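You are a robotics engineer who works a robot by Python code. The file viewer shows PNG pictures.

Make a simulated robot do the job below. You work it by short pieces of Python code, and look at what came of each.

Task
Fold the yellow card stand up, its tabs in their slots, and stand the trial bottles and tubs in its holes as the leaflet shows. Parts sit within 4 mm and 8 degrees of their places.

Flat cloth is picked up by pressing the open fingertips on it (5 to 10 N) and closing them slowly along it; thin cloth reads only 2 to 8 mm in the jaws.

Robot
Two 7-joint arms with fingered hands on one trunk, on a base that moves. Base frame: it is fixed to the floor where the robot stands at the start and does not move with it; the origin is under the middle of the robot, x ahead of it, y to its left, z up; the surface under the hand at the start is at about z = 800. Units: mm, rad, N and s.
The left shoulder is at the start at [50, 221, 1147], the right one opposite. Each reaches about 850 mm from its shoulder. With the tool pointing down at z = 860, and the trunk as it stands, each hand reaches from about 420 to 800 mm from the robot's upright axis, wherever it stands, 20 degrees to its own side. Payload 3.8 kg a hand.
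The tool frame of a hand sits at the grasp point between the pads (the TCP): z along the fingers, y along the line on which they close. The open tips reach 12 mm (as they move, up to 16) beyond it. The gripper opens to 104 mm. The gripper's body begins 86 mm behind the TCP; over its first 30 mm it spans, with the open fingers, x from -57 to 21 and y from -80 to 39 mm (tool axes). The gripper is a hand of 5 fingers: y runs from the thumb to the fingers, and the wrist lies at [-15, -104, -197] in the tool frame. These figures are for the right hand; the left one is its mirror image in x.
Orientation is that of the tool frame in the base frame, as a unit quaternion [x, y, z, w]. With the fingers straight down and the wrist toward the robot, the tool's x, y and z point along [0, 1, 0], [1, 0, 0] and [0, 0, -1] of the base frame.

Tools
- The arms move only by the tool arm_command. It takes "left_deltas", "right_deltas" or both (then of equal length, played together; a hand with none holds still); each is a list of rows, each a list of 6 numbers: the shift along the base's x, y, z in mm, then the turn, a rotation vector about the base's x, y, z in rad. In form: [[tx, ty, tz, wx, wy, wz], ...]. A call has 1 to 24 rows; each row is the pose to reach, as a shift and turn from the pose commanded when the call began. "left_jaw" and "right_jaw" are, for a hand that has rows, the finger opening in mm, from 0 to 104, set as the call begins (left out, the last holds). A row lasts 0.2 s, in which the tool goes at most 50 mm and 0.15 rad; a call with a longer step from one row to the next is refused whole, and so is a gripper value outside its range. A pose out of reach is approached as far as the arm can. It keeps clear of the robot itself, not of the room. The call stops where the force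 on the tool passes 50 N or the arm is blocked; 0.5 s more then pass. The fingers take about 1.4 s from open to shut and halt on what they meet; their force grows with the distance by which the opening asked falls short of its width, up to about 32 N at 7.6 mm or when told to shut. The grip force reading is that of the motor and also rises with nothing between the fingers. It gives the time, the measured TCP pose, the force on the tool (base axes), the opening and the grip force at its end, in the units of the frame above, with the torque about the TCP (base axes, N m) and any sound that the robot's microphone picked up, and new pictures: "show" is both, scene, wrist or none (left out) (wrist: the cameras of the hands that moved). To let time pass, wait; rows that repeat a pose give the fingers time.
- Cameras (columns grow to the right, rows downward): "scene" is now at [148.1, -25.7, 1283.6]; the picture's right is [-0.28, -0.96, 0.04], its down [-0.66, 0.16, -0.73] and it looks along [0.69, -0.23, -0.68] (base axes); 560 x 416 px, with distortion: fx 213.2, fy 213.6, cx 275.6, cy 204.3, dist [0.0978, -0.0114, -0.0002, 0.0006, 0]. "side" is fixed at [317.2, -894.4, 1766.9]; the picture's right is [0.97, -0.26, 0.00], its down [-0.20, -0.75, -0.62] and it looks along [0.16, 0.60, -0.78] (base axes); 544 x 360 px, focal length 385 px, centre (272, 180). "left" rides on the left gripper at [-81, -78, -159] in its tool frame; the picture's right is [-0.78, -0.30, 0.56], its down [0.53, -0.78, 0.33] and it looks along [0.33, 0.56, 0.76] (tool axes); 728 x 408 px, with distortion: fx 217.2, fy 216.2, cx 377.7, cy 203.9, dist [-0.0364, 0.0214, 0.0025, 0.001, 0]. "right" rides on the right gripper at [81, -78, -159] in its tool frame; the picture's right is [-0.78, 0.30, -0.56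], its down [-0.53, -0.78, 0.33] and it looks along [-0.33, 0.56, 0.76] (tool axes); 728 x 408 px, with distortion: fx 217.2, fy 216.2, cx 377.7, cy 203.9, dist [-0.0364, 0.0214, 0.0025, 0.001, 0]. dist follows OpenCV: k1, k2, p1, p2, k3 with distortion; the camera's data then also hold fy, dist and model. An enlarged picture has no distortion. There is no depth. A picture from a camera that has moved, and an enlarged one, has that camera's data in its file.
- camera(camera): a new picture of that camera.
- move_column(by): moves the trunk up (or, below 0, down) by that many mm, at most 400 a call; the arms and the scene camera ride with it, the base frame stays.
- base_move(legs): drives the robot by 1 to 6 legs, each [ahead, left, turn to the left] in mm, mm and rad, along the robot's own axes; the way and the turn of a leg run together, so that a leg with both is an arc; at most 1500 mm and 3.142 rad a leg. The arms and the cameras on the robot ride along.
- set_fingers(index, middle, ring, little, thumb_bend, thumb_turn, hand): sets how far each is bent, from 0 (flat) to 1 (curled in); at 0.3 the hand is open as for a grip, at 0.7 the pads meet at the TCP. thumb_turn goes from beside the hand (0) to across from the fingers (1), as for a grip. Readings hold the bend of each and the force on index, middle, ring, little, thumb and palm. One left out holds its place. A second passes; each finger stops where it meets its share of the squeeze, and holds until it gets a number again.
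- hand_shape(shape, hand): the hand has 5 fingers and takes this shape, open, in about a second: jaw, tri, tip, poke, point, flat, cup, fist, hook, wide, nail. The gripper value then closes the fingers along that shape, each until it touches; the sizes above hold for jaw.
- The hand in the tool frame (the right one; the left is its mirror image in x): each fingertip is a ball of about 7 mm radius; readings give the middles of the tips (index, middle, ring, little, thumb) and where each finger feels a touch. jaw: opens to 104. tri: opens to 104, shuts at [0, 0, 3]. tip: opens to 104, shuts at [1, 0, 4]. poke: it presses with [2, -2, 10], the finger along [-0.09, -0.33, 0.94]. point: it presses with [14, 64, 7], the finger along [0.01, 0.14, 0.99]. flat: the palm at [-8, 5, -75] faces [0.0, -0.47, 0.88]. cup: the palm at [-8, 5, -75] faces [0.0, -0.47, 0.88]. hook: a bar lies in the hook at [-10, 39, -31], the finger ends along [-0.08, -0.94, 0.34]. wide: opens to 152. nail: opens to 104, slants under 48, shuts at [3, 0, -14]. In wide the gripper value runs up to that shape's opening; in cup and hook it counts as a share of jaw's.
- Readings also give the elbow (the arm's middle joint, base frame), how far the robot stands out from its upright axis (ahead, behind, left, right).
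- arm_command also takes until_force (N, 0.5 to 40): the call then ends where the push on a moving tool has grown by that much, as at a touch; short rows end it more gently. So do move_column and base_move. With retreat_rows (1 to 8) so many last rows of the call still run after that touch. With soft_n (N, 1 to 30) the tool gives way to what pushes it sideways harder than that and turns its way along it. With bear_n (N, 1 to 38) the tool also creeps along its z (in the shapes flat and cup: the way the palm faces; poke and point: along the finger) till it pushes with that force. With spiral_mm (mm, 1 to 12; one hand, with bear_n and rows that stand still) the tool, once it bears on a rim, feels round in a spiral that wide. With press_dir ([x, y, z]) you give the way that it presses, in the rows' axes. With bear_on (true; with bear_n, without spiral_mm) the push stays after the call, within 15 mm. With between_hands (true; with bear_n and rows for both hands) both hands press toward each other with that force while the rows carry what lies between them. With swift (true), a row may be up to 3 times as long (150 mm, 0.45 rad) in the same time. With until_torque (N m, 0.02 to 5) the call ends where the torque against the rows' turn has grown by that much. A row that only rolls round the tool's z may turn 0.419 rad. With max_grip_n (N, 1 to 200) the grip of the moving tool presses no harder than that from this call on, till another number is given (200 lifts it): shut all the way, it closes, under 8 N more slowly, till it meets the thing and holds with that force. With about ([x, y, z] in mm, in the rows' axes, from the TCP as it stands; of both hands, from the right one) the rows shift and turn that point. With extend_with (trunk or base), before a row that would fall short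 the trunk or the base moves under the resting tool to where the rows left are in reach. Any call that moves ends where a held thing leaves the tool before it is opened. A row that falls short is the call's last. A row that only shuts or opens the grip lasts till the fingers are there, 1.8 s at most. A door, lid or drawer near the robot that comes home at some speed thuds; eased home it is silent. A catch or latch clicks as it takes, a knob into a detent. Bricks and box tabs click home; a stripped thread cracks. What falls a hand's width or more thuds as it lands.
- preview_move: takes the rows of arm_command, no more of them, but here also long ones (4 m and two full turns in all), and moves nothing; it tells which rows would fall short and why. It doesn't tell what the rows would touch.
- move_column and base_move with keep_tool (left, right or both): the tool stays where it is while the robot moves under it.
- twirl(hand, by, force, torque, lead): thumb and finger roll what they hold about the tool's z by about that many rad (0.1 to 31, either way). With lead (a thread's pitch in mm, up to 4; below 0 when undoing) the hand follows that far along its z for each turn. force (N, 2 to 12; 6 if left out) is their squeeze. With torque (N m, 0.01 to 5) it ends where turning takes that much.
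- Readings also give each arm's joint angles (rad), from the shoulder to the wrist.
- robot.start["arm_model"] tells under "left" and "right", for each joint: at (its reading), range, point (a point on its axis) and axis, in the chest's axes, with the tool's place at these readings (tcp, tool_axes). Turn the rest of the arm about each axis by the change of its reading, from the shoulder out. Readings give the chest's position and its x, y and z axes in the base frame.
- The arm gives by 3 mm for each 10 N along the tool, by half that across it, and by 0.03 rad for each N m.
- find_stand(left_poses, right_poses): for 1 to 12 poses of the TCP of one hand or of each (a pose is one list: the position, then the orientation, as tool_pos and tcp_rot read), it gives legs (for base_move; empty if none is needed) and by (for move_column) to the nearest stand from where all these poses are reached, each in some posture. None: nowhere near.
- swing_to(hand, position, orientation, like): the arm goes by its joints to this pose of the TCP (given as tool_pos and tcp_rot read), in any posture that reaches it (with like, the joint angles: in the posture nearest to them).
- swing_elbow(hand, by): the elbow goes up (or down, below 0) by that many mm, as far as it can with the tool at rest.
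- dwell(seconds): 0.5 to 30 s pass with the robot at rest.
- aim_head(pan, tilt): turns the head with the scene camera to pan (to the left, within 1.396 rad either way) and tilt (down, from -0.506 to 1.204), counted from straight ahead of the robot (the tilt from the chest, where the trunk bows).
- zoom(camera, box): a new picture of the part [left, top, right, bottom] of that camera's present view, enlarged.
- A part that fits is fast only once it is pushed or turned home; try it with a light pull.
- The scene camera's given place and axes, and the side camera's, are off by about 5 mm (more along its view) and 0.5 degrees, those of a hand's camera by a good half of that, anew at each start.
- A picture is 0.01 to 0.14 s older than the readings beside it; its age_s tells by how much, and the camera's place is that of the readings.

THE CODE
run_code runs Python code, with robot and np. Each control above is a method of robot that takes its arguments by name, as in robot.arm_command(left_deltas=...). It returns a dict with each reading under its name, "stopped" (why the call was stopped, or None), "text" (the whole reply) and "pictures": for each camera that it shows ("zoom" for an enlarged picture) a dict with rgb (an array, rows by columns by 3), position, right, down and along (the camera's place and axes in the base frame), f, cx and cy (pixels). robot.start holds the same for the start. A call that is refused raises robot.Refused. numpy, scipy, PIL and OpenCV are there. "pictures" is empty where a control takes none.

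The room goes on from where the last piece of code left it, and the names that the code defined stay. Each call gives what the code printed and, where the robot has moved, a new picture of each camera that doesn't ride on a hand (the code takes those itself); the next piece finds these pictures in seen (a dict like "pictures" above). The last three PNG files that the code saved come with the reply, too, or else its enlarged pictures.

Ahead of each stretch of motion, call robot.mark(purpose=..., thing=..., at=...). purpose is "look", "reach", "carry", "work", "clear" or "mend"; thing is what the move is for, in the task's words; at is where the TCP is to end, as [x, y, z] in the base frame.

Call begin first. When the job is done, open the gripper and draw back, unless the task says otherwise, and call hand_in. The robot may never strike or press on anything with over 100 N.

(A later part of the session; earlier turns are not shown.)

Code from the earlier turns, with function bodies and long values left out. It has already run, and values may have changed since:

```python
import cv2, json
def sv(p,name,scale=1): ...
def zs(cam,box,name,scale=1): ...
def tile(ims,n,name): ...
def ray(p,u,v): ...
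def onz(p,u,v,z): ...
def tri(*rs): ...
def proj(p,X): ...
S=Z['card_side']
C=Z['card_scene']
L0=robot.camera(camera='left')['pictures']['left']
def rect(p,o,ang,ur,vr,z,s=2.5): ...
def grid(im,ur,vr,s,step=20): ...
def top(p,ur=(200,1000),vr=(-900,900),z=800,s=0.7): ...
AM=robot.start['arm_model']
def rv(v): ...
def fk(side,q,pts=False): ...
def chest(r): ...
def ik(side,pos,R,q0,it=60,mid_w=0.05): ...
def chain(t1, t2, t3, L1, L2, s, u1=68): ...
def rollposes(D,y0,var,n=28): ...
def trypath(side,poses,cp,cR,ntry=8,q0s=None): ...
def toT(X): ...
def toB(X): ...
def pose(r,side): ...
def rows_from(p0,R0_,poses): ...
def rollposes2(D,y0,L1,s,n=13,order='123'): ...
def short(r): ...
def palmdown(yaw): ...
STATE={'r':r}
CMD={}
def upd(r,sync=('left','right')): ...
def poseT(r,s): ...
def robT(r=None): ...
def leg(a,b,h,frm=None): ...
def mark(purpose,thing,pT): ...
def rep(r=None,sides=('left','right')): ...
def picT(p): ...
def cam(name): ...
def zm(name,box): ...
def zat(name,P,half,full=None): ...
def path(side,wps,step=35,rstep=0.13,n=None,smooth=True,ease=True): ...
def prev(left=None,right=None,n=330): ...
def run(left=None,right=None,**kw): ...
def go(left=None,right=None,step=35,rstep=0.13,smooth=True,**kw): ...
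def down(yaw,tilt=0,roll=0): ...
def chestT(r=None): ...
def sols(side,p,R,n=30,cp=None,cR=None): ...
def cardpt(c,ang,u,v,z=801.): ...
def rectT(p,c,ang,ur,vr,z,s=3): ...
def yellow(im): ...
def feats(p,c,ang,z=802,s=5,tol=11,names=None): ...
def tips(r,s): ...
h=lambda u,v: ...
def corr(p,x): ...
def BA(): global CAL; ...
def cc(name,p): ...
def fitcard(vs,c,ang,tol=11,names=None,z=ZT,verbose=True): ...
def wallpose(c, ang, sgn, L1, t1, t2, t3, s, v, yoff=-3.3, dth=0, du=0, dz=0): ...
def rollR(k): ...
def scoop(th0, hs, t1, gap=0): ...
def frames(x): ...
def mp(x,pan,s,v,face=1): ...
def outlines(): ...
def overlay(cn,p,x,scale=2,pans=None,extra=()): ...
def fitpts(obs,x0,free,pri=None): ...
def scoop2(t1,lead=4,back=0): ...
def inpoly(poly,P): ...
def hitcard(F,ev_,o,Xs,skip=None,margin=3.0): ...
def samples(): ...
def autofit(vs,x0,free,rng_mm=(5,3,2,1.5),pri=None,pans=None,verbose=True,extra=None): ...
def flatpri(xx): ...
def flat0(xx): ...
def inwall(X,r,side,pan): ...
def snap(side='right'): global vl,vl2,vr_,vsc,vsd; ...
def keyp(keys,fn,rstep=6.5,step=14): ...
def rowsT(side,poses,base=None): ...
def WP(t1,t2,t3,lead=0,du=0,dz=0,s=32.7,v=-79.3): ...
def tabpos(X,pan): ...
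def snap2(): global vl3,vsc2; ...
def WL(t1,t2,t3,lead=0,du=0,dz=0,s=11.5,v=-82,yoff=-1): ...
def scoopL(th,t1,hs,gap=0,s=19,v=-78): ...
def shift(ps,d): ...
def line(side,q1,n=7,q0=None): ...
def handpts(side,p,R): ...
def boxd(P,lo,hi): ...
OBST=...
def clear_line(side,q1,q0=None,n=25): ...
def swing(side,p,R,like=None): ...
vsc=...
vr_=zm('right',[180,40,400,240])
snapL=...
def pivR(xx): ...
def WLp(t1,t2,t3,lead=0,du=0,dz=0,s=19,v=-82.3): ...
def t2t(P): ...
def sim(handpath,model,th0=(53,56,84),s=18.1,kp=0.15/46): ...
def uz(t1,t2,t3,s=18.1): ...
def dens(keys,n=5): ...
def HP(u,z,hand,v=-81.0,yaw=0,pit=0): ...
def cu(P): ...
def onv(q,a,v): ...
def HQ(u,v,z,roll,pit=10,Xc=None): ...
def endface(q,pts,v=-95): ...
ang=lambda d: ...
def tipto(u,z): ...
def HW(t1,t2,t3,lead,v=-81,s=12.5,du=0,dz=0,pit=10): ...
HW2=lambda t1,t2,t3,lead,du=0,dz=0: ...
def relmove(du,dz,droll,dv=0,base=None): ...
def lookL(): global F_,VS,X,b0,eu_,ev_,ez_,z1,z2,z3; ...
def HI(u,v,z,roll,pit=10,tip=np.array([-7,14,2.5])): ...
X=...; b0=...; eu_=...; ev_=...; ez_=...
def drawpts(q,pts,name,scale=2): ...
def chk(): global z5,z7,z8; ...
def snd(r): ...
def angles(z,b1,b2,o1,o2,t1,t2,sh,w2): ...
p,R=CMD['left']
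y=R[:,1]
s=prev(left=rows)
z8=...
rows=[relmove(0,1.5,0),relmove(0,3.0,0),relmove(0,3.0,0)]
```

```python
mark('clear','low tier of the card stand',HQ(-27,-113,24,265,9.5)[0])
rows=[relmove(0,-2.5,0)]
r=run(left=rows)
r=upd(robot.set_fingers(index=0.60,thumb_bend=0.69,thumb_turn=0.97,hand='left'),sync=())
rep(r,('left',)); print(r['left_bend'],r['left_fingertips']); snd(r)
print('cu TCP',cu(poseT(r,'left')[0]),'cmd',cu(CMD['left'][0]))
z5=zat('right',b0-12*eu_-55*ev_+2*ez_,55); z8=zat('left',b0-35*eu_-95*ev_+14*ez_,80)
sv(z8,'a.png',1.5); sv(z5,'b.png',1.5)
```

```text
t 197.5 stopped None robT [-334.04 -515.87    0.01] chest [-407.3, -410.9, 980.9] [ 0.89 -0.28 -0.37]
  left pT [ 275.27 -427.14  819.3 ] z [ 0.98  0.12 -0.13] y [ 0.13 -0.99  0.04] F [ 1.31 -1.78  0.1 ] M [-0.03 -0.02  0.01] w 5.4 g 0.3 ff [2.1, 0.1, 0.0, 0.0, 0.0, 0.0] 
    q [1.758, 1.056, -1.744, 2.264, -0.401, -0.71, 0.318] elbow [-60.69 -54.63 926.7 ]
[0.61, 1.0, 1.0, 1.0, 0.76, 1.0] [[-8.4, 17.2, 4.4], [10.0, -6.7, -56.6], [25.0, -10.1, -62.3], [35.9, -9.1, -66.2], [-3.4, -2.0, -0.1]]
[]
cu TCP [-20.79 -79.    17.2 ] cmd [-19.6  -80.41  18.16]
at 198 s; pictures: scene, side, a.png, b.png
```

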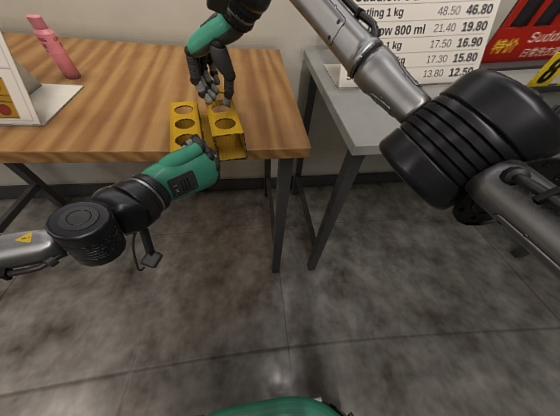

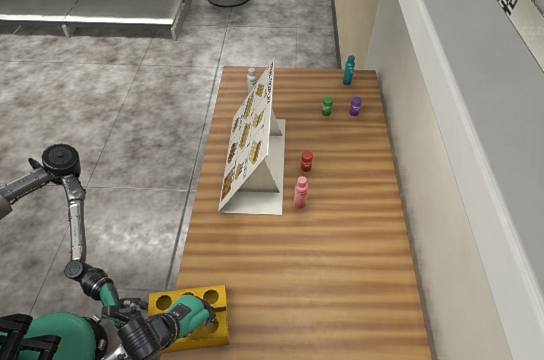

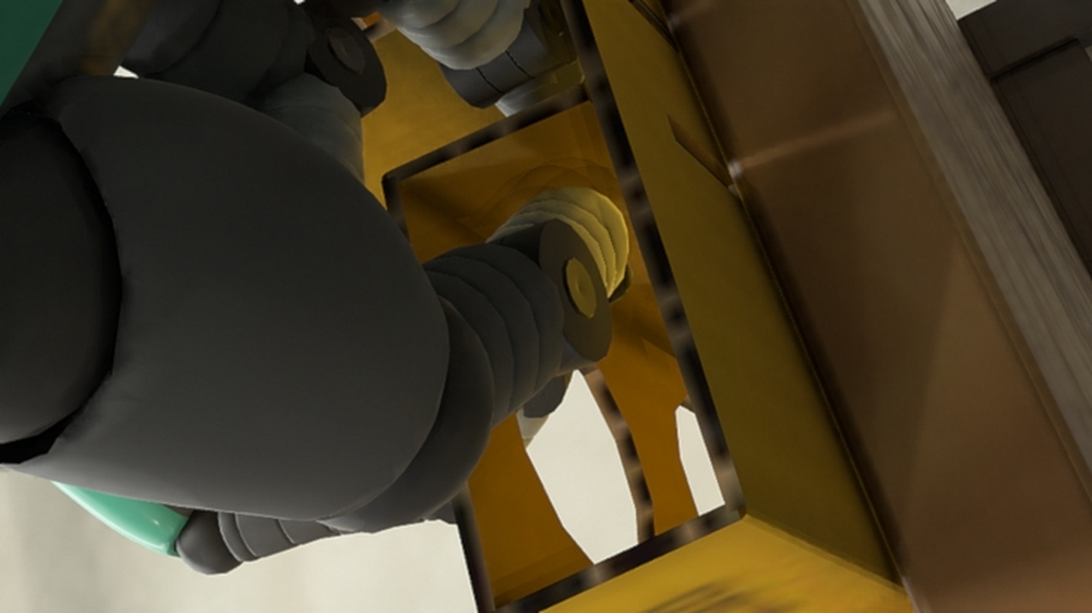

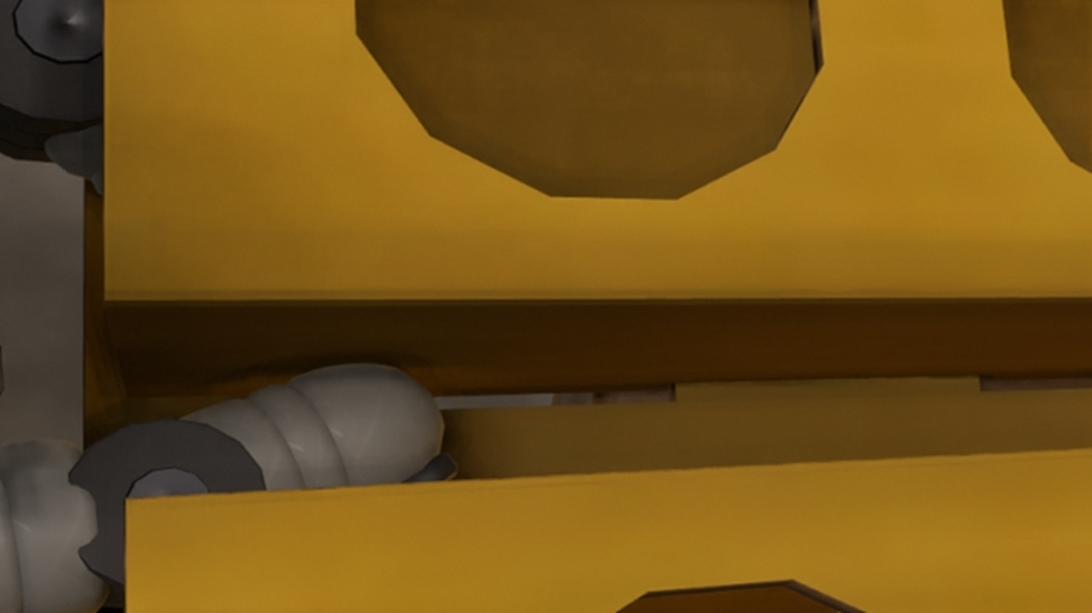

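```python
rows=[relmove(-0.6,0.8,0,dv=-6),relmove(-1.2,2.0,0,dv=-14),relmove(-2,3.5,0,dv=-25),relmove(-3,6,0,dv=-42)]
s=prev(left=rows); print(s)
if s=='ok':
    r=run(left=rows,until_force=8); rep(r,('left',)); snd(r)
    VS=snapL()
    z8=zat('left',b0-20*eu_-95*ev_+20*ez_,85)
    sv(z8,'a.png',2); sv(vsc,'b.png',2); sv(vr_,'c.png',2)
```

```text
ok
  off left [ 0.81  3.29 -3.36] 0.02584005100480312
t 199.6 stopped None robT [-334.07 -515.78    0.01] chest [-407.3, -410.4, 980.9] [ 0.89 -0.28 -0.37]
  left pT [ 232.85 -428.31  822.9 ] z [ 0.98  0.12 -0.13] y [ 0.13 -0.99  0.03] F [ 0.31 -0.32 -0.1 ] M [-0.02 -0.01  0.01] w 14.6 g 0.0 ff [0.0, 0.1, 0.0, 0.1, 0.0, 0.1] 
    q [1.726, 1.121, -1.749, 2.414, -0.407, -0.796, 0.272] elbow [-75.26 -45.06 928.1 ]
[]
at 200 s; pictures: scene, side, a.png, b.png, c.png
```

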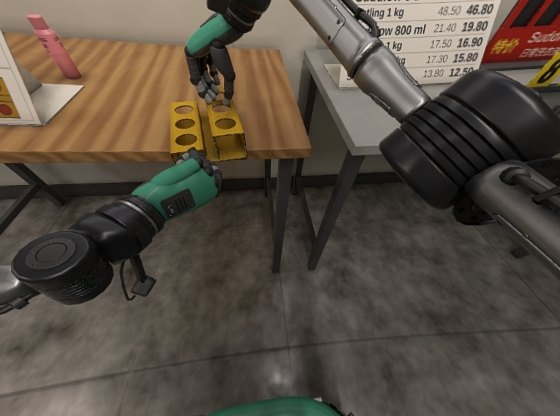

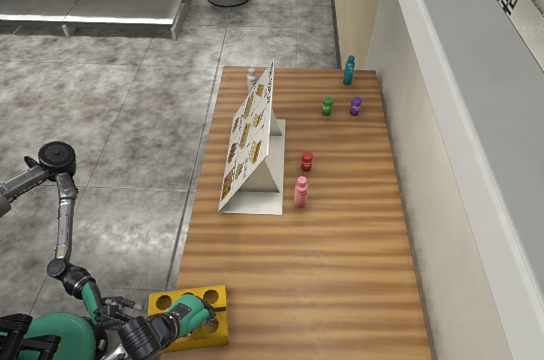

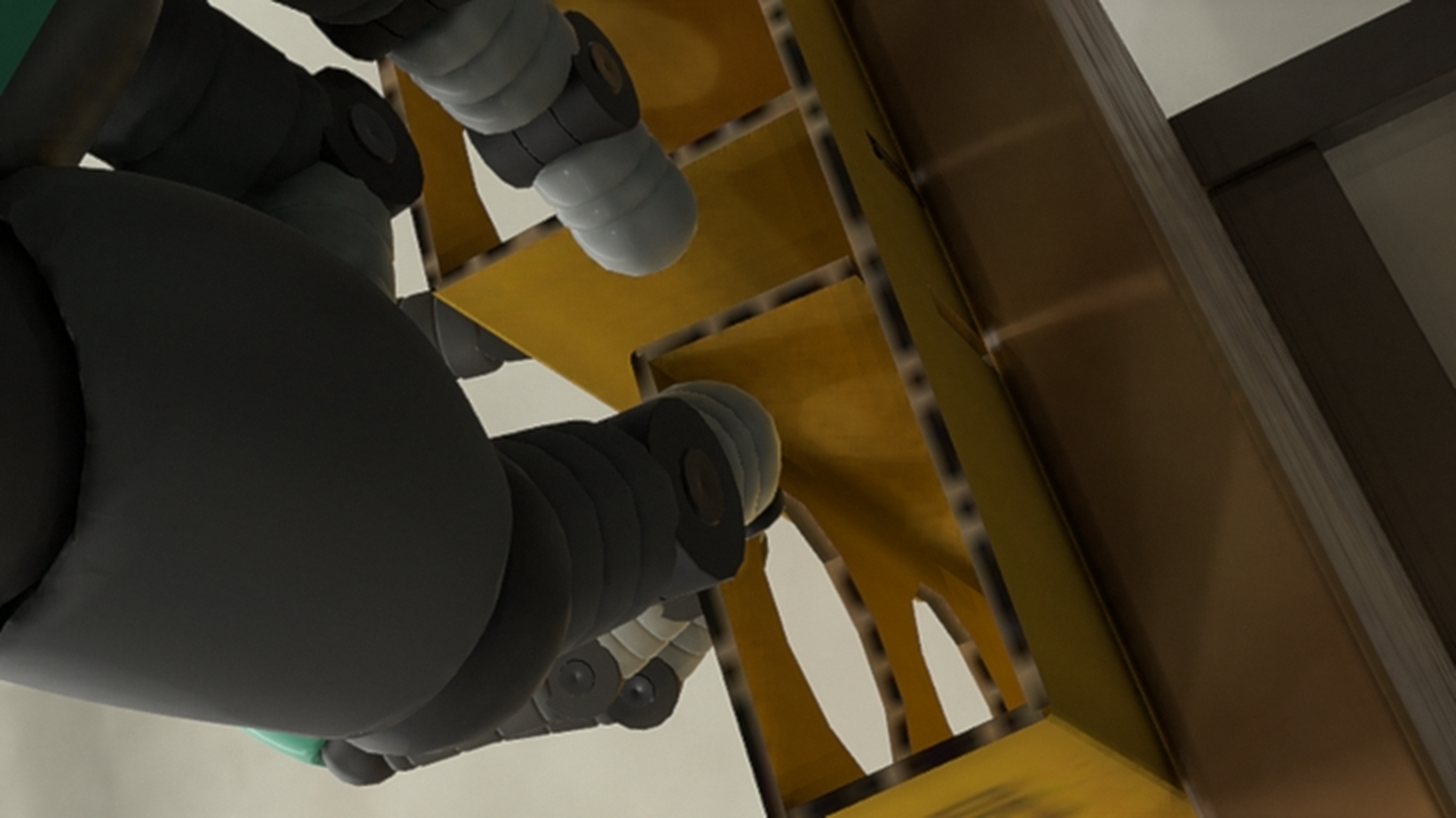

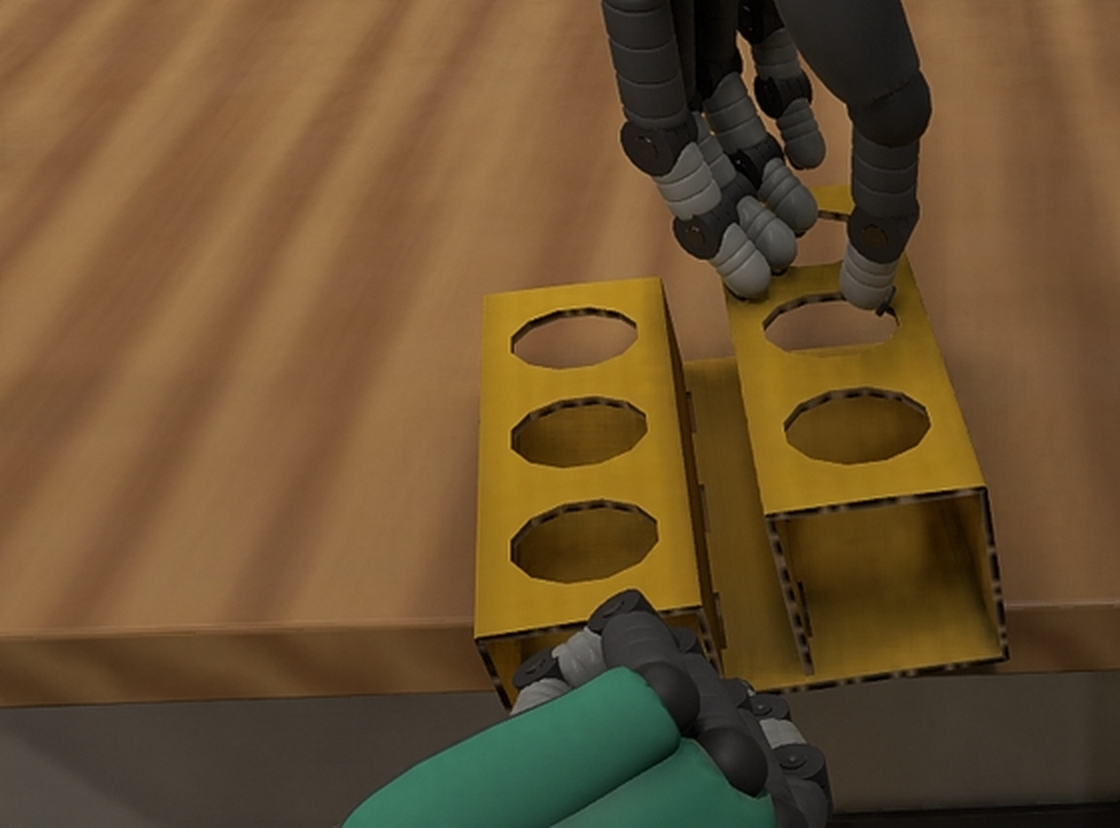

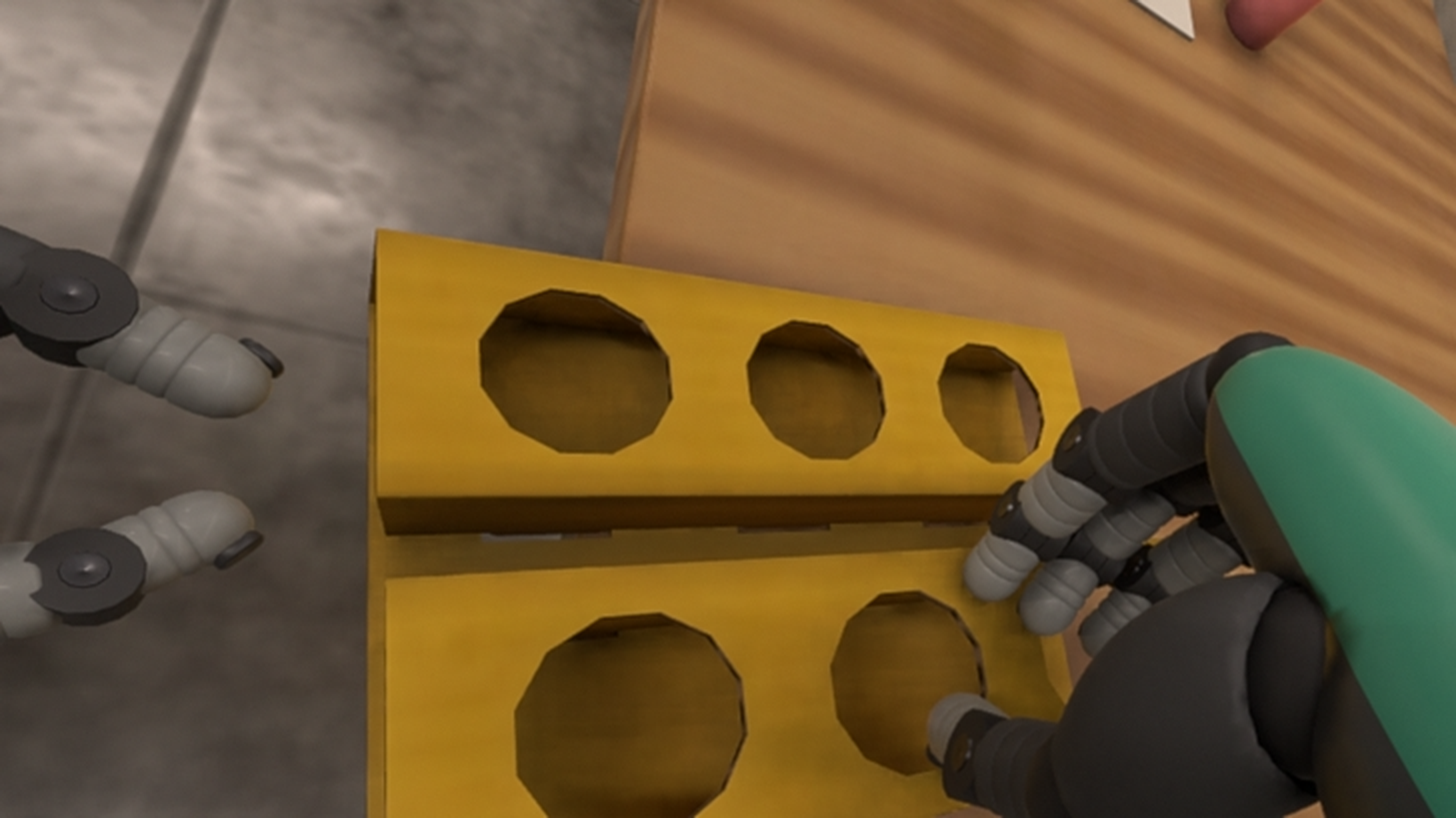

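```python
angles(z8,(1030,705),(800,110),(1048,715),(835,815),(768,812),(702,595),(862,277),(655,361))
X[6:9]=[88.5,90.5,92]; X[3:6]=[91.7,89.2,90.8]; X[2]=-80
X=autofit(VS[:2],X,[0,1,2,3,4,5,6,7,8],rng_mm=(4,3,2),pri=[3,3,2,1,1,1,1,1,1]); X[9:11]=0
F_,ev_=frames(X); b0,eu_,ez_=F_['B']
print(OBST)
```

```text
base 0.0 L1 87.1 L2 179.5 L3 273.9 shoulder above base 0.9 sh u from outer 53.2
{'scene:B': (11, 0.53), 'scene:T2': (29, 0.27), 'scene:L1': (3, 0.72), 'scene:L2': (34, 0.17), 'right:B': (6, 0.42), 'right:L1': (11, 0.97), 'right:L2': (30, 0.32), 'right:L3': (3, 0.4)} shifts [ 0.69  1.16  0.27 -0.63]
fit [ 357.26 -435.11  -79.78   91.42   89.21   90.8    88.48   91.29   89.73    0.      0.      0.  ]
{'table': ([303, -665, 765], [940, 630, 803]), 'card': ([264, -502, 800], [457, -245, 804]), 'tier': ([264, -503, 800], [457, -442, 861]), 'table2': ([298, -2000, 760], [940, -744, 805])}
at 200 s; pictures: none, as the robot has not moved
```

```python
s1=zm('side',[255,140,360,215]); s2=zm('side',[300,50,400,120]); s3=zm('scene',[10,5,120,90])
sv(s1,'a.png',2); sv(s2,'b.png',2); sv(s3,'c.png',2)
print(CAL); print(HP); print(AM['left'])
```

```text
{'side': array([-0.48, -1.07, -1.46,  2.57,  1.49, -0.12]), 'scene': array([ 4.55,  1.82, -2.8 , -3.12, -1.54,  1.95]), 'left': array([ 3.09,  0.1 ,  0.8 ,  2.36,  2.27, -1.29]), 'right': array([-1.33, -5.34, -2.24,  1.96, -0.02, -0.17])}
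<function HP at 0x7f73401cc5e0>
{'at': [1.45718, 0.20019, -0.89588, 1.78722, 0.69883, -2.0101, 1.06081], 'range': [[-1.15192, 2.96706], [-0.40143, 2.56563], [-2.56563, 2.56563], [0.03491, 2.51327], [-2.86234, 2.86234], [-2.00713, 2.00713], [-3.00197, 3.00197]], 'point': [[39.7, 152.2, 0.2], [39.7, 221.2, 0.2], [125.0, 238.7, -9.5], [330.7, 256.7, -14.3], [361.4, 174.7, 50.6], [363.7, -1.5, 187.4], [402.7, -1.5, 148.6]], 'axis': [[0.0, -1.0, 0.0001], [0.1132, 0.0001, 0.9936], [-0.9737, -0.1989, 0.1109], [0.0351, -0.6125, -0.7897], [-0.0106, 0.7899, -0.6131], [-0.616, -0.4882, -0.6183], [-0.7084, 0.0, 0.7058]], 'slides': [False, False, False, False, False, False, False], 'tcp': [495.0, -16.5, 6.8], 'tool_axes': [[0.0, 1.0, 0.0], [0.99, 0.0, 0.141], [0.141, 0.0, -0.99]]}
at 200 s; pictures: a.png, b.png, c.png
```

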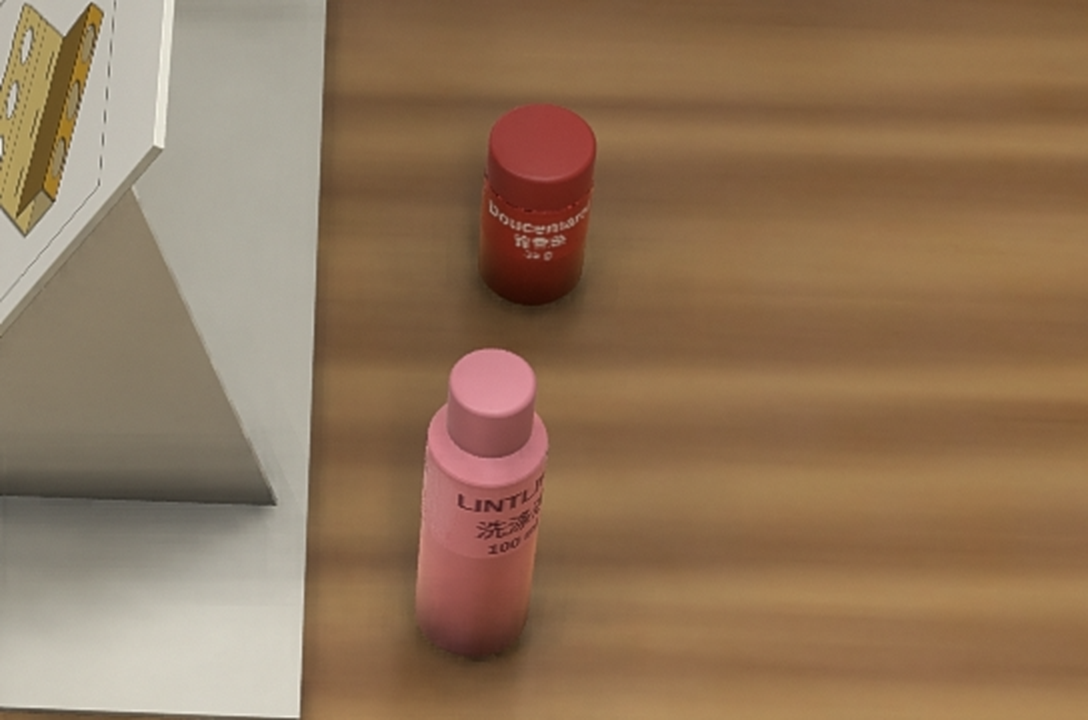

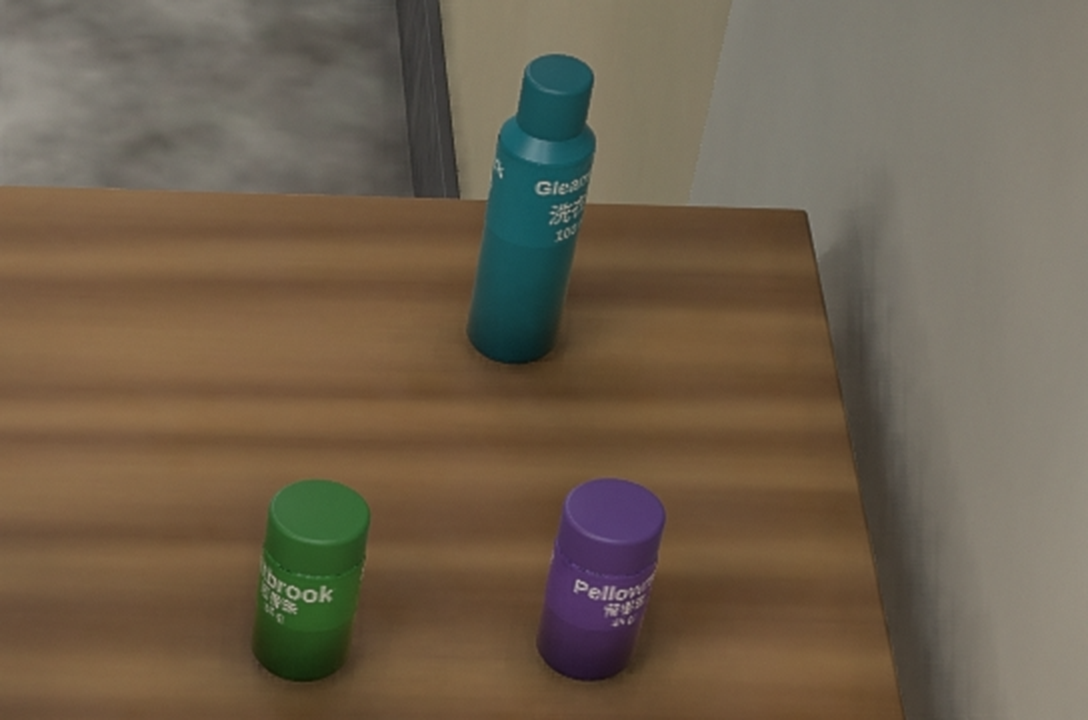

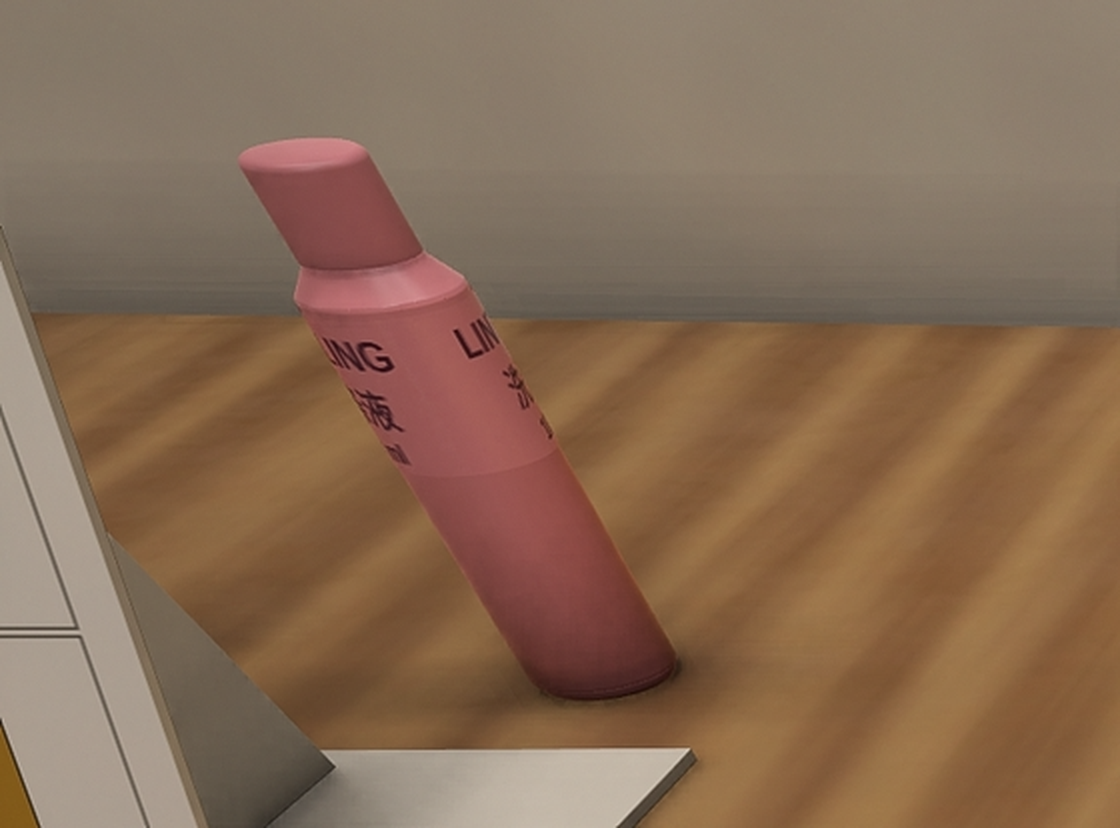

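```python
from scipy.optimize import least_squares
from scipy.ndimage import map_coordinates, gaussian_filter
from PIL import Image, ImageDraw
ZT=801.0
qs=cc('side',s1); qs2=cc('side',s2); qc=cc('scene',s3)
P,e=tri(ray(qs,*h(492,382)),ray(qc,*h(303,153))); print('pink top',P,e)
print('pink bottom front side',onz(qs,*h(473,658),ZT),'scene',onz(qc,*h(612,698),ZT))
def vert(q,base_px,top_px,r):
    f=onz(q,*h(*base_px),ZT); d=f[:2]-np.array(q['position'])[:2]; c=f[:2]+r*d/np.linalg.norm(d)
    o,dd=ray(q,*h(*top_px)); t=((c-o[:2])@dd[:2])/(dd[:2]@dd[:2]); T=o+t*dd
    return c,T
print('pink',vert(qs,(471,658),(492,382),17.5)); print('red',vert(qs,(531,304),(542,143),17.5))
print('teal',vert(qs2,(511,362),(559,75),17.5)); print('green',vert(qs2,(301,679),(319,511),17.5)); print('purple',vert(qs2,(585,678),(614,511),17.5))
d=np.linalg.norm(P-np.array(qs['position']))
print('cap dia',(536-449)/2/qs['f']*d,'body',(548-427)/2/qs['f']*(d+25))
```

```text
pink top [629.3  -66.17 918.24] [np.float64(0.8582064780245706), np.float64(0.8582064780244234)]
pink bottom front side [630.32 -83.07 801.  ] scene [608.4  -77.32 801.  ]
pink (array([631.04, -65.65]), array([629.01, -65.5 , 918.7 ]))
red (array([650.91,  82.03]), array([648.75,  82.21, 863.04]))
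teal (array([817.92, 544.78]), array([815.97, 545.14, 917.64]))
green (array([728.2 , 356.63]), array([725.89, 356.94, 863.55]))
purple (array([832.44, 362.23]), array([829.82, 362.82, 863.17]))
cap dia 25.753852895374443 body 36.63694082884594
at 200 s; pictures: none, as the robot has not moved
```

```python
DIM={'bottle':[18,12.7,88,95,117],'tub':[18,17.5,45,46,62]}   # rb, rc, hb, hs, H
def prof(dm): rb,rc,hb,hs,H=dm; return np.array([[rb-1.2,0],[rb,1.5],[rb,hb],[rc,hs],[rc,H-1.2],[rc-1.2,H]])
def surf(x,dm,seg,t,ph):
    pr=prof(dm); rz=pr[seg]*(1-t[:,None])+pr[seg+1]*t[:,None]
    L=np.c_[rz[:,0]*np.cos(ph),rz[:,0]*np.sin(ph),rz[:,1]]
    return np.array(x[:3])+L@rv([x[3],x[4],0]).T
def outline(q,x,dm,zr=(-1,999),step=5):
    H,W=q['rgb'].shape[:2]; S=3; m=np.zeros((H*S,W*S),np.uint8); pr=prof(dm); ph=np.linspace(0,2*np.pi,120,endpoint=False); A=[]
    for s in range(5):
        nt=max(2,int((pr[s+1,1]-pr[s,1])*1.5)); tt,pp=[a.ravel() for a in np.meshgrid(np.linspace(0,1,nt),ph)]
        uv=proj(q,surf(x,dm,np.full(len(tt),s),tt,pp)); A.append(np.c_[uv,np.full(len(tt),s),tt,pp])
        cv2.fillConvexPoly(m,cv2.convexHull(np.round(((uv+.5)*S-.5)*16).astype(np.int32)),1,shift=4)
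    A=np.vstack(A); cs,_=cv2.findContours(m,cv2.RETR_EXTERNAL,cv2.CHAIN_APPROX_NONE)
    if not cs: return None
    c=(max(cs,key=len)[:,0].astype(float)+.5)/S-.5
    tg=np.roll(c,-9,0)-np.roll(c,9,0); n=np.c_[tg[:,1],-tg[:,0]]; n/=np.linalg.norm(n,axis=1)[:,None]+1e-9
    c,n=c[::step*S],n[::step*S]; ok=(c[:,0]>3)&(c[:,0]<W-4)&(c[:,1]>3)&(c[:,1]<H-4); c,n=c[ok],n[ok]
    from scipy.spatial import cKDTree
    i=cKDTree(A[:,:2]).query(c)[1]; seg=A[i,2].astype(int); t=A[i,3]; z=pr[seg,1]*(1-t)+pr[seg+1,1]*t; ok=(z>=zr[0])&(z<=zr[1])
    return c[ok],n[ok],seg[ok],t[ok],A[i,4][ok]
def edges(q,c,n,rngpx):
    im=q['rgb'].astype(float); s_=im.sum(2,keepdims=True)+30; ft=np.concatenate([im/s_*400,np.log(s_)*25],2); ft=gaussian_filter(ft,(1,1,0))
    k=np.arange(-rngpx,rngpx+.01,.25); P=c[:,None]+n[:,None]*k[None,:,None]
    V=np.stack([map_coordinates(ft[...,j],[P[...,1],P[...,0]],order=1,mode='nearest') for j in range(4)],-1)
    G=np.linalg.norm(V[:,4:]-V[:,:-4],axis=-1); j=G.argmax(1); g=G.max(1); ok=(j>0)&(j<G.shape[1]-1)&(g>2.5)
    return c+n*k[j+2][:,None],ok
def fititem(qs_,x,dm,free=(0,1),fdm=(),rng_mm=(4,2.5,1.5),zr=(-1,999),verbose=True):
    x=np.array(x,float); dm=np.array(dm,float); free=list(free); fdm=list(fdm)
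    for rm in rng_mm:
        D=[]
        for q in qs_:
            o=outline(q,x,dm,zr)
            if o is None: continue
            c,n,seg,t,ph=o; sc=q['f']/((x[:3]+[0,0,dm[4]/2]-np.array(q['position']))@np.array(q['along']))
            e,ok=edges(q,c,n,max(3,rm*sc)); off=c-proj(q,surf(x,dm,seg,t,ph))
            D.append((q,(e-off)[ok],n[ok],seg[ok],t[ok],ph[ok],sc))
        def res(p):
            x2=x.copy(); d2_=dm.copy(); x2[free]=p[:len(free)]; d2_[fdm]=p[len(free):]
            return np.concatenate([((proj(q,surf(x2,d2_,seg,t,ph))-e)*n).sum(1)/sc for q,e,n,seg,t,ph,sc in D])
        so=least_squares(res,np.r_[x[free],dm[fdm]],loss='cauchy',f_scale=0.35,x_scale=np.r_[[1 if f<3 else .01 for f in free],np.ones(len(fdm))])
        x[free]=so.x[:len(free)]; dm[fdm]=so.x[len(free):]
    if verbose: print('fit',x[:3].round(1),'tilt deg',np.degrees(x[3:5]).round(1),'dims',dm.round(1),'n',len(so.fun),'med|r| %.2f'%np.median(np.abs(so.fun)))
    return x,dm
def ovitem(q,items,name,scale=1.5):
    im=Image.fromarray(q['rgb'].astype(np.uint8)); im=im.resize((int(im.width*scale),int(im.height*scale)),Image.LANCZOS); d=ImageDraw.Draw(im)
    for x,dm in items:
        o=outline(q,np.array(x,float),dm,step=4)
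        if o is None: continue
        for u,v in (o[0]+.5)*scale: d.ellipse([u-1,v-1,u+1,v+1],fill=(0,255,255))
    im.save(name)
IT={}
x,dB=fititem([qs,qc],[630,-66,ZT,0,0],DIM['bottle'],free=(0,1),fdm=(0,1,2,3,4)); IT['pink']=x
x,dT=fititem([qs],[650,82,ZT,0,0],DIM['tub'],free=(0,1),fdm=(0,1,4)); IT['red']=x
IT['teal'],_=fititem([qs2],[817,545,ZT,0,0],dB,fdm=(0,1,4)); IT['green'],_=fititem([qs2],[727,357,ZT,0,0],dT,fdm=(0,1,4)); IT['purple'],_=fititem([qs2],[831,362,ZT,0,0],dT,fdm=(0,1,4))
ovitem(qs,[(IT['pink'],dB),(IT['red'],dT)],'a.png'); ovitem(qc,[(IT['pink'],dB)],'b.png')
s4=zm('side',[215,50,305,130]); sv(s4,'c.png',2)
```

```text
fit [629.3 -66.4 801. ] tilt deg [0. 0.] dims [ 17.9  12.8  89.7  94.8 117.3] n 187 med|r| 0.21
fit [648.7  80.8 801. ] tilt deg [0. 0.] dims [17.6 17.6 45.  46.  65. ] n 50 med|r| 0.18
fit [815.6 543.8 801. ] tilt deg [0. 0.] dims [ 17.2  12.3  89.7  94.8 118.8] n 70 med|r| 0.18
fit [725.8 354.5 801. ] tilt deg [0. 0.] dims [17.4 17.6 45.  46.  65.2] n 51 med|r| 0.19
fit [829.5 361.  801. ] tilt deg [0. 0.] dims [17.7 17.8 45.  46.  64.8] n 51 med|r| 0.12
at 200 s; pictures: a.png, b.png, c.png
```

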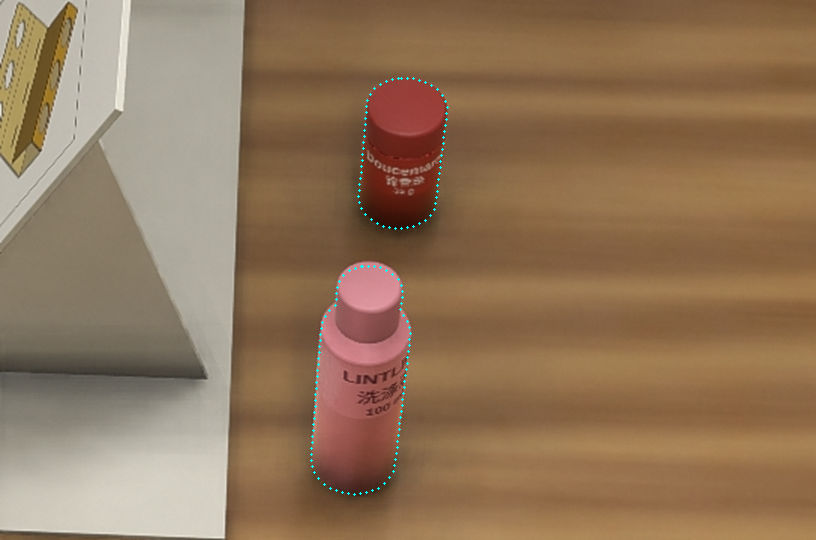

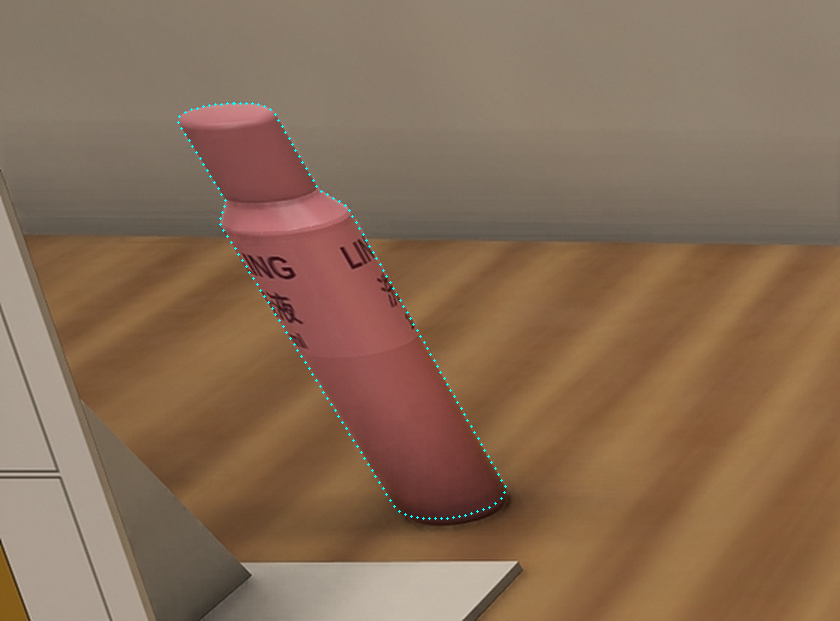

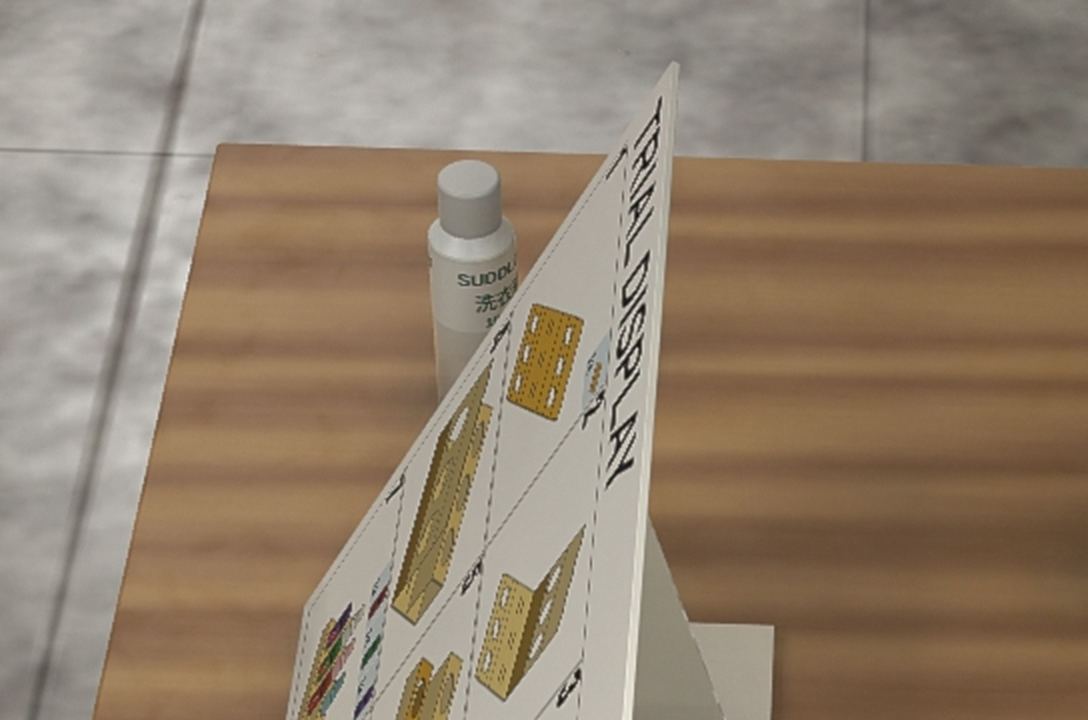

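```python
import os,glob
print(os.getcwd(), len(os.listdir('.')), sorted(os.listdir('.'),key=lambda f:os.path.getmtime(f))[:40])
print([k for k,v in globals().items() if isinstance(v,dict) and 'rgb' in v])
```

```text
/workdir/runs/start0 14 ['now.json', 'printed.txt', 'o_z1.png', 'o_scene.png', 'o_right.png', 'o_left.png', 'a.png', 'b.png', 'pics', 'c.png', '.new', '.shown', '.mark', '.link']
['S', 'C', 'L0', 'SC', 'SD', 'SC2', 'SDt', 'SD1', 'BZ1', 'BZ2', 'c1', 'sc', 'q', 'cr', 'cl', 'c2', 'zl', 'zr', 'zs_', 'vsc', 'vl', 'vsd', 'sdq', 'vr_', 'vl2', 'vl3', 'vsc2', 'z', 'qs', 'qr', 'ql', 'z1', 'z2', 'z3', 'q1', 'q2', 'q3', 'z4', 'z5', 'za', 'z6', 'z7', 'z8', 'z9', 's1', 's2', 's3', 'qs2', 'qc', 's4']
at 200 s; pictures: none, as the robot has not moved
```

```python
sv(L0,'a.png',2.4); sv(S,'b.png',1.5); sv(C,'c.png',1.5)
```

```text
at 200 s; pictures: a.png, b.png, c.png
```

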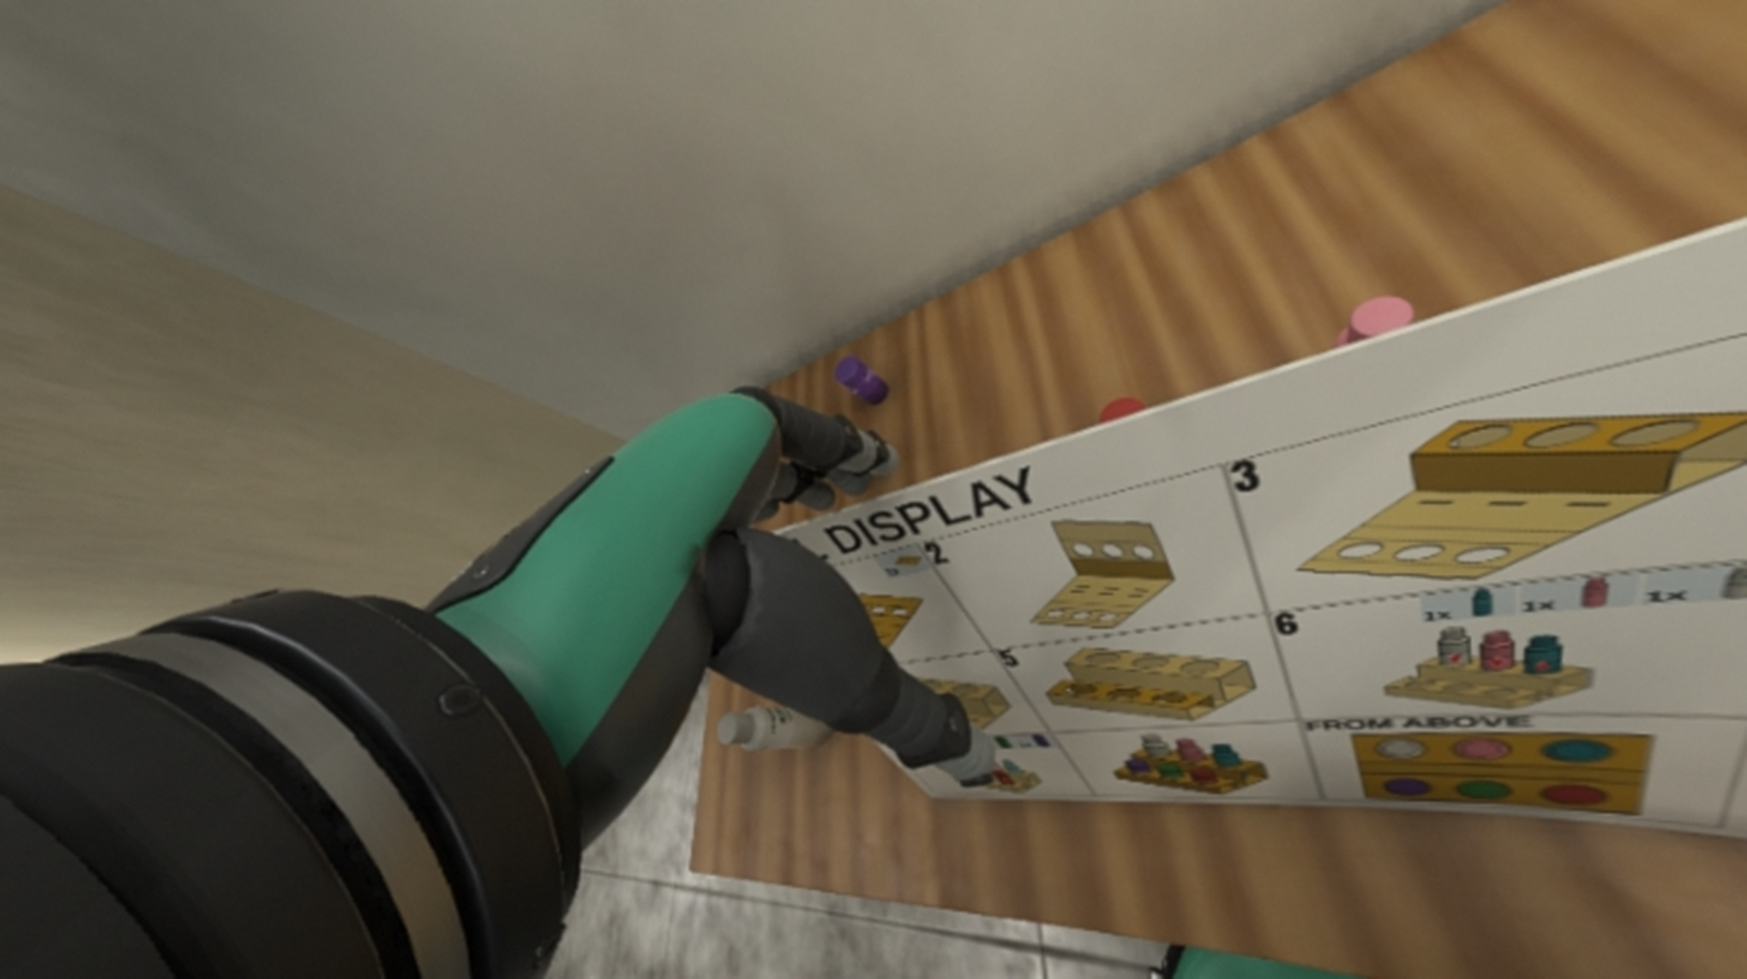

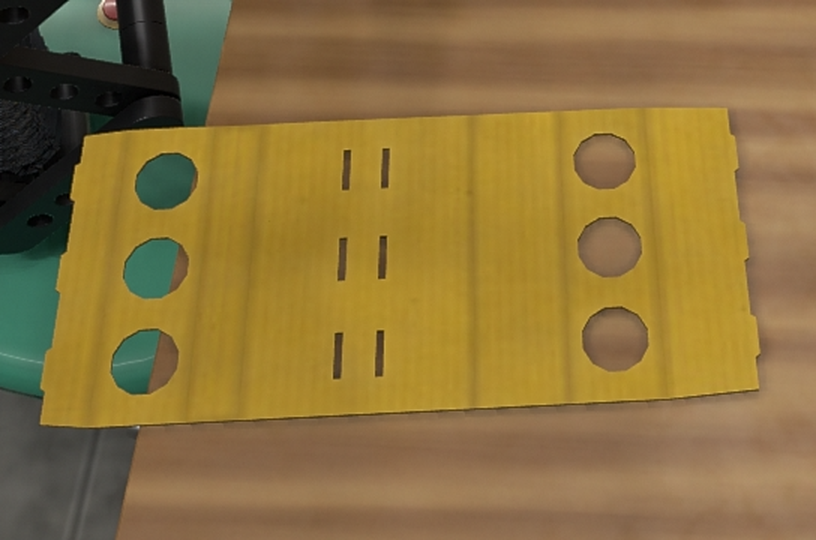

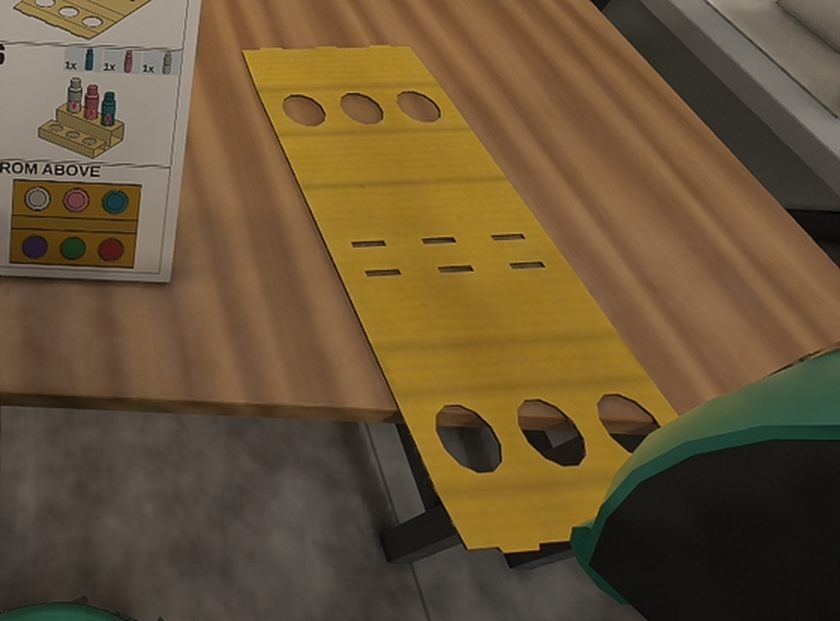

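```python
st=robot.start
print({k:st[k] for k in st if k not in ('pictures','arm_model','text')})
sv(st['pictures']['side'],'a.png',2.5); sv(st['pictures']['scene'],'b.png',2)
c1_=onz(qs,*h(299,717),ZT+2); print('plate rear right',c1_,onz(qc,*h(692,750),ZT+3),'gusset foot',onz(qs,*h(275,503),ZT+3))
def onb(q,px,b):
    o,d=ray(q,*px); return o+d*(b-o[1])/d[1]
print('top right',onb(qs,h(160,148),c1_[1]))
q4=cc('side',s4); bl=onz(q4,*h(307,607),ZT+4); print('bottom left',bl,'top left',onb(q4,h(675,63),bl[1]),'plate rear left',onz(q4,*h(773,626),ZT+3))
print('white top',onz(q4,*h(469,180),ZT+119))
print('table corners',onz(q4,*h(218,145),ZT),onz(qs2,*h(806,211),ZT))
```

```text
{'stopped': None, 'time_s': 0.0, 'left_tool_pos': [501.7, -16.6, 1088.4], 'left_tcp_rot': [0.707, 0.707, 0.0, 0.001], 'left_contact_force': [0.6, 0.5, 0.4], 'left_moment': [-0.03, 0.02, -0.03], 'left_width': 103.8, 'left_grasp_force': 0.1, 'left_shape': 'jaw', 'left_bend': [0.3, 0.3, 0.3, 0.3, 0.3, 0.97], 'left_finger forces': [0.1, 0.0, 0.1, 0.0, 0.1, 0.0], 'left_fingertips': [[-6.0, 58.0, 3.4], [11.4, 58.8, 3.4], [28.2, 60.7, 0.6], [42.7, 56.4, -18.9], [0.0, -58.5, 2.2]], 'left_joint angles': [1.457, 0.201, -0.895, 1.787, 0.698, -2.011, 1.061], 'left_elbow': [337.1, 256.8, 1090.9], 'right_tool_pos': [457.6, -419.5, 1046.0], 'right_tcp_rot': [0.707, 0.708, 0.0, 0.0], 'right_contact_force': [-0.7, -0.7, -0.2], 'right_moment': [0.0, 0.05, 0.0], 'right_width': 103.6, 'right_grasp_force': 0.0, 'right_shape': 'jaw', 'right_bend': [0.3, 0.3, 0.3, 0.3, 0.3, 0.97], 'right_finger forces': [0.0, 0.1, 0.0, 0.0, 0.0, 0.0], 'right_fingertips': [[5.6, 58.7, 2.4], [-10.8, 59.6, 3.6], [-27.2, 58.8, -0.3], [-43.2, 57.0, -18.6], [0.3, -58.5, 2.2]], 'right_joint angles': [0.616, 1.958, -0.391, 2.014, 1.723, -0.906, 0.347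], 'right_elbow': [30.8, -494.7, 1247.8], 'trunk travel left (down, up)': [-225.0, 231.0], 'robot x, y, heading': [-2.4, -1.0, 0.001], 'stands out': [578.0, 316.0, 322.0, 567.0], 'chest position': [9.9, 0.4, 1152.6], 'chest axes': [[0.99, 0.0, -0.1411], [0.0, 1.0, 0.0001], [0.1411, -0.0001, 0.99]], 'head pan, tilt': [-0.284, 0.614]}
plate rear right [ 576.01 -109.6   803.  ] [ 568.72 -115.22  804.  ] gusset foot [565.31 -27.17 804.  ]
top right [ 534.58 -109.6  1063.68]
bottom left [383.07 309.14 805.  ] top left [ 532.54  309.14 1065.1 ] plate rear left [574.29 308.73 804.  ]
white top [443.22 441.5  920.  ]
table corners [304.37 630.06 801.  ] [941.46 632.47 801.  ]
at 200 s; pictures: a.png, b.png
```

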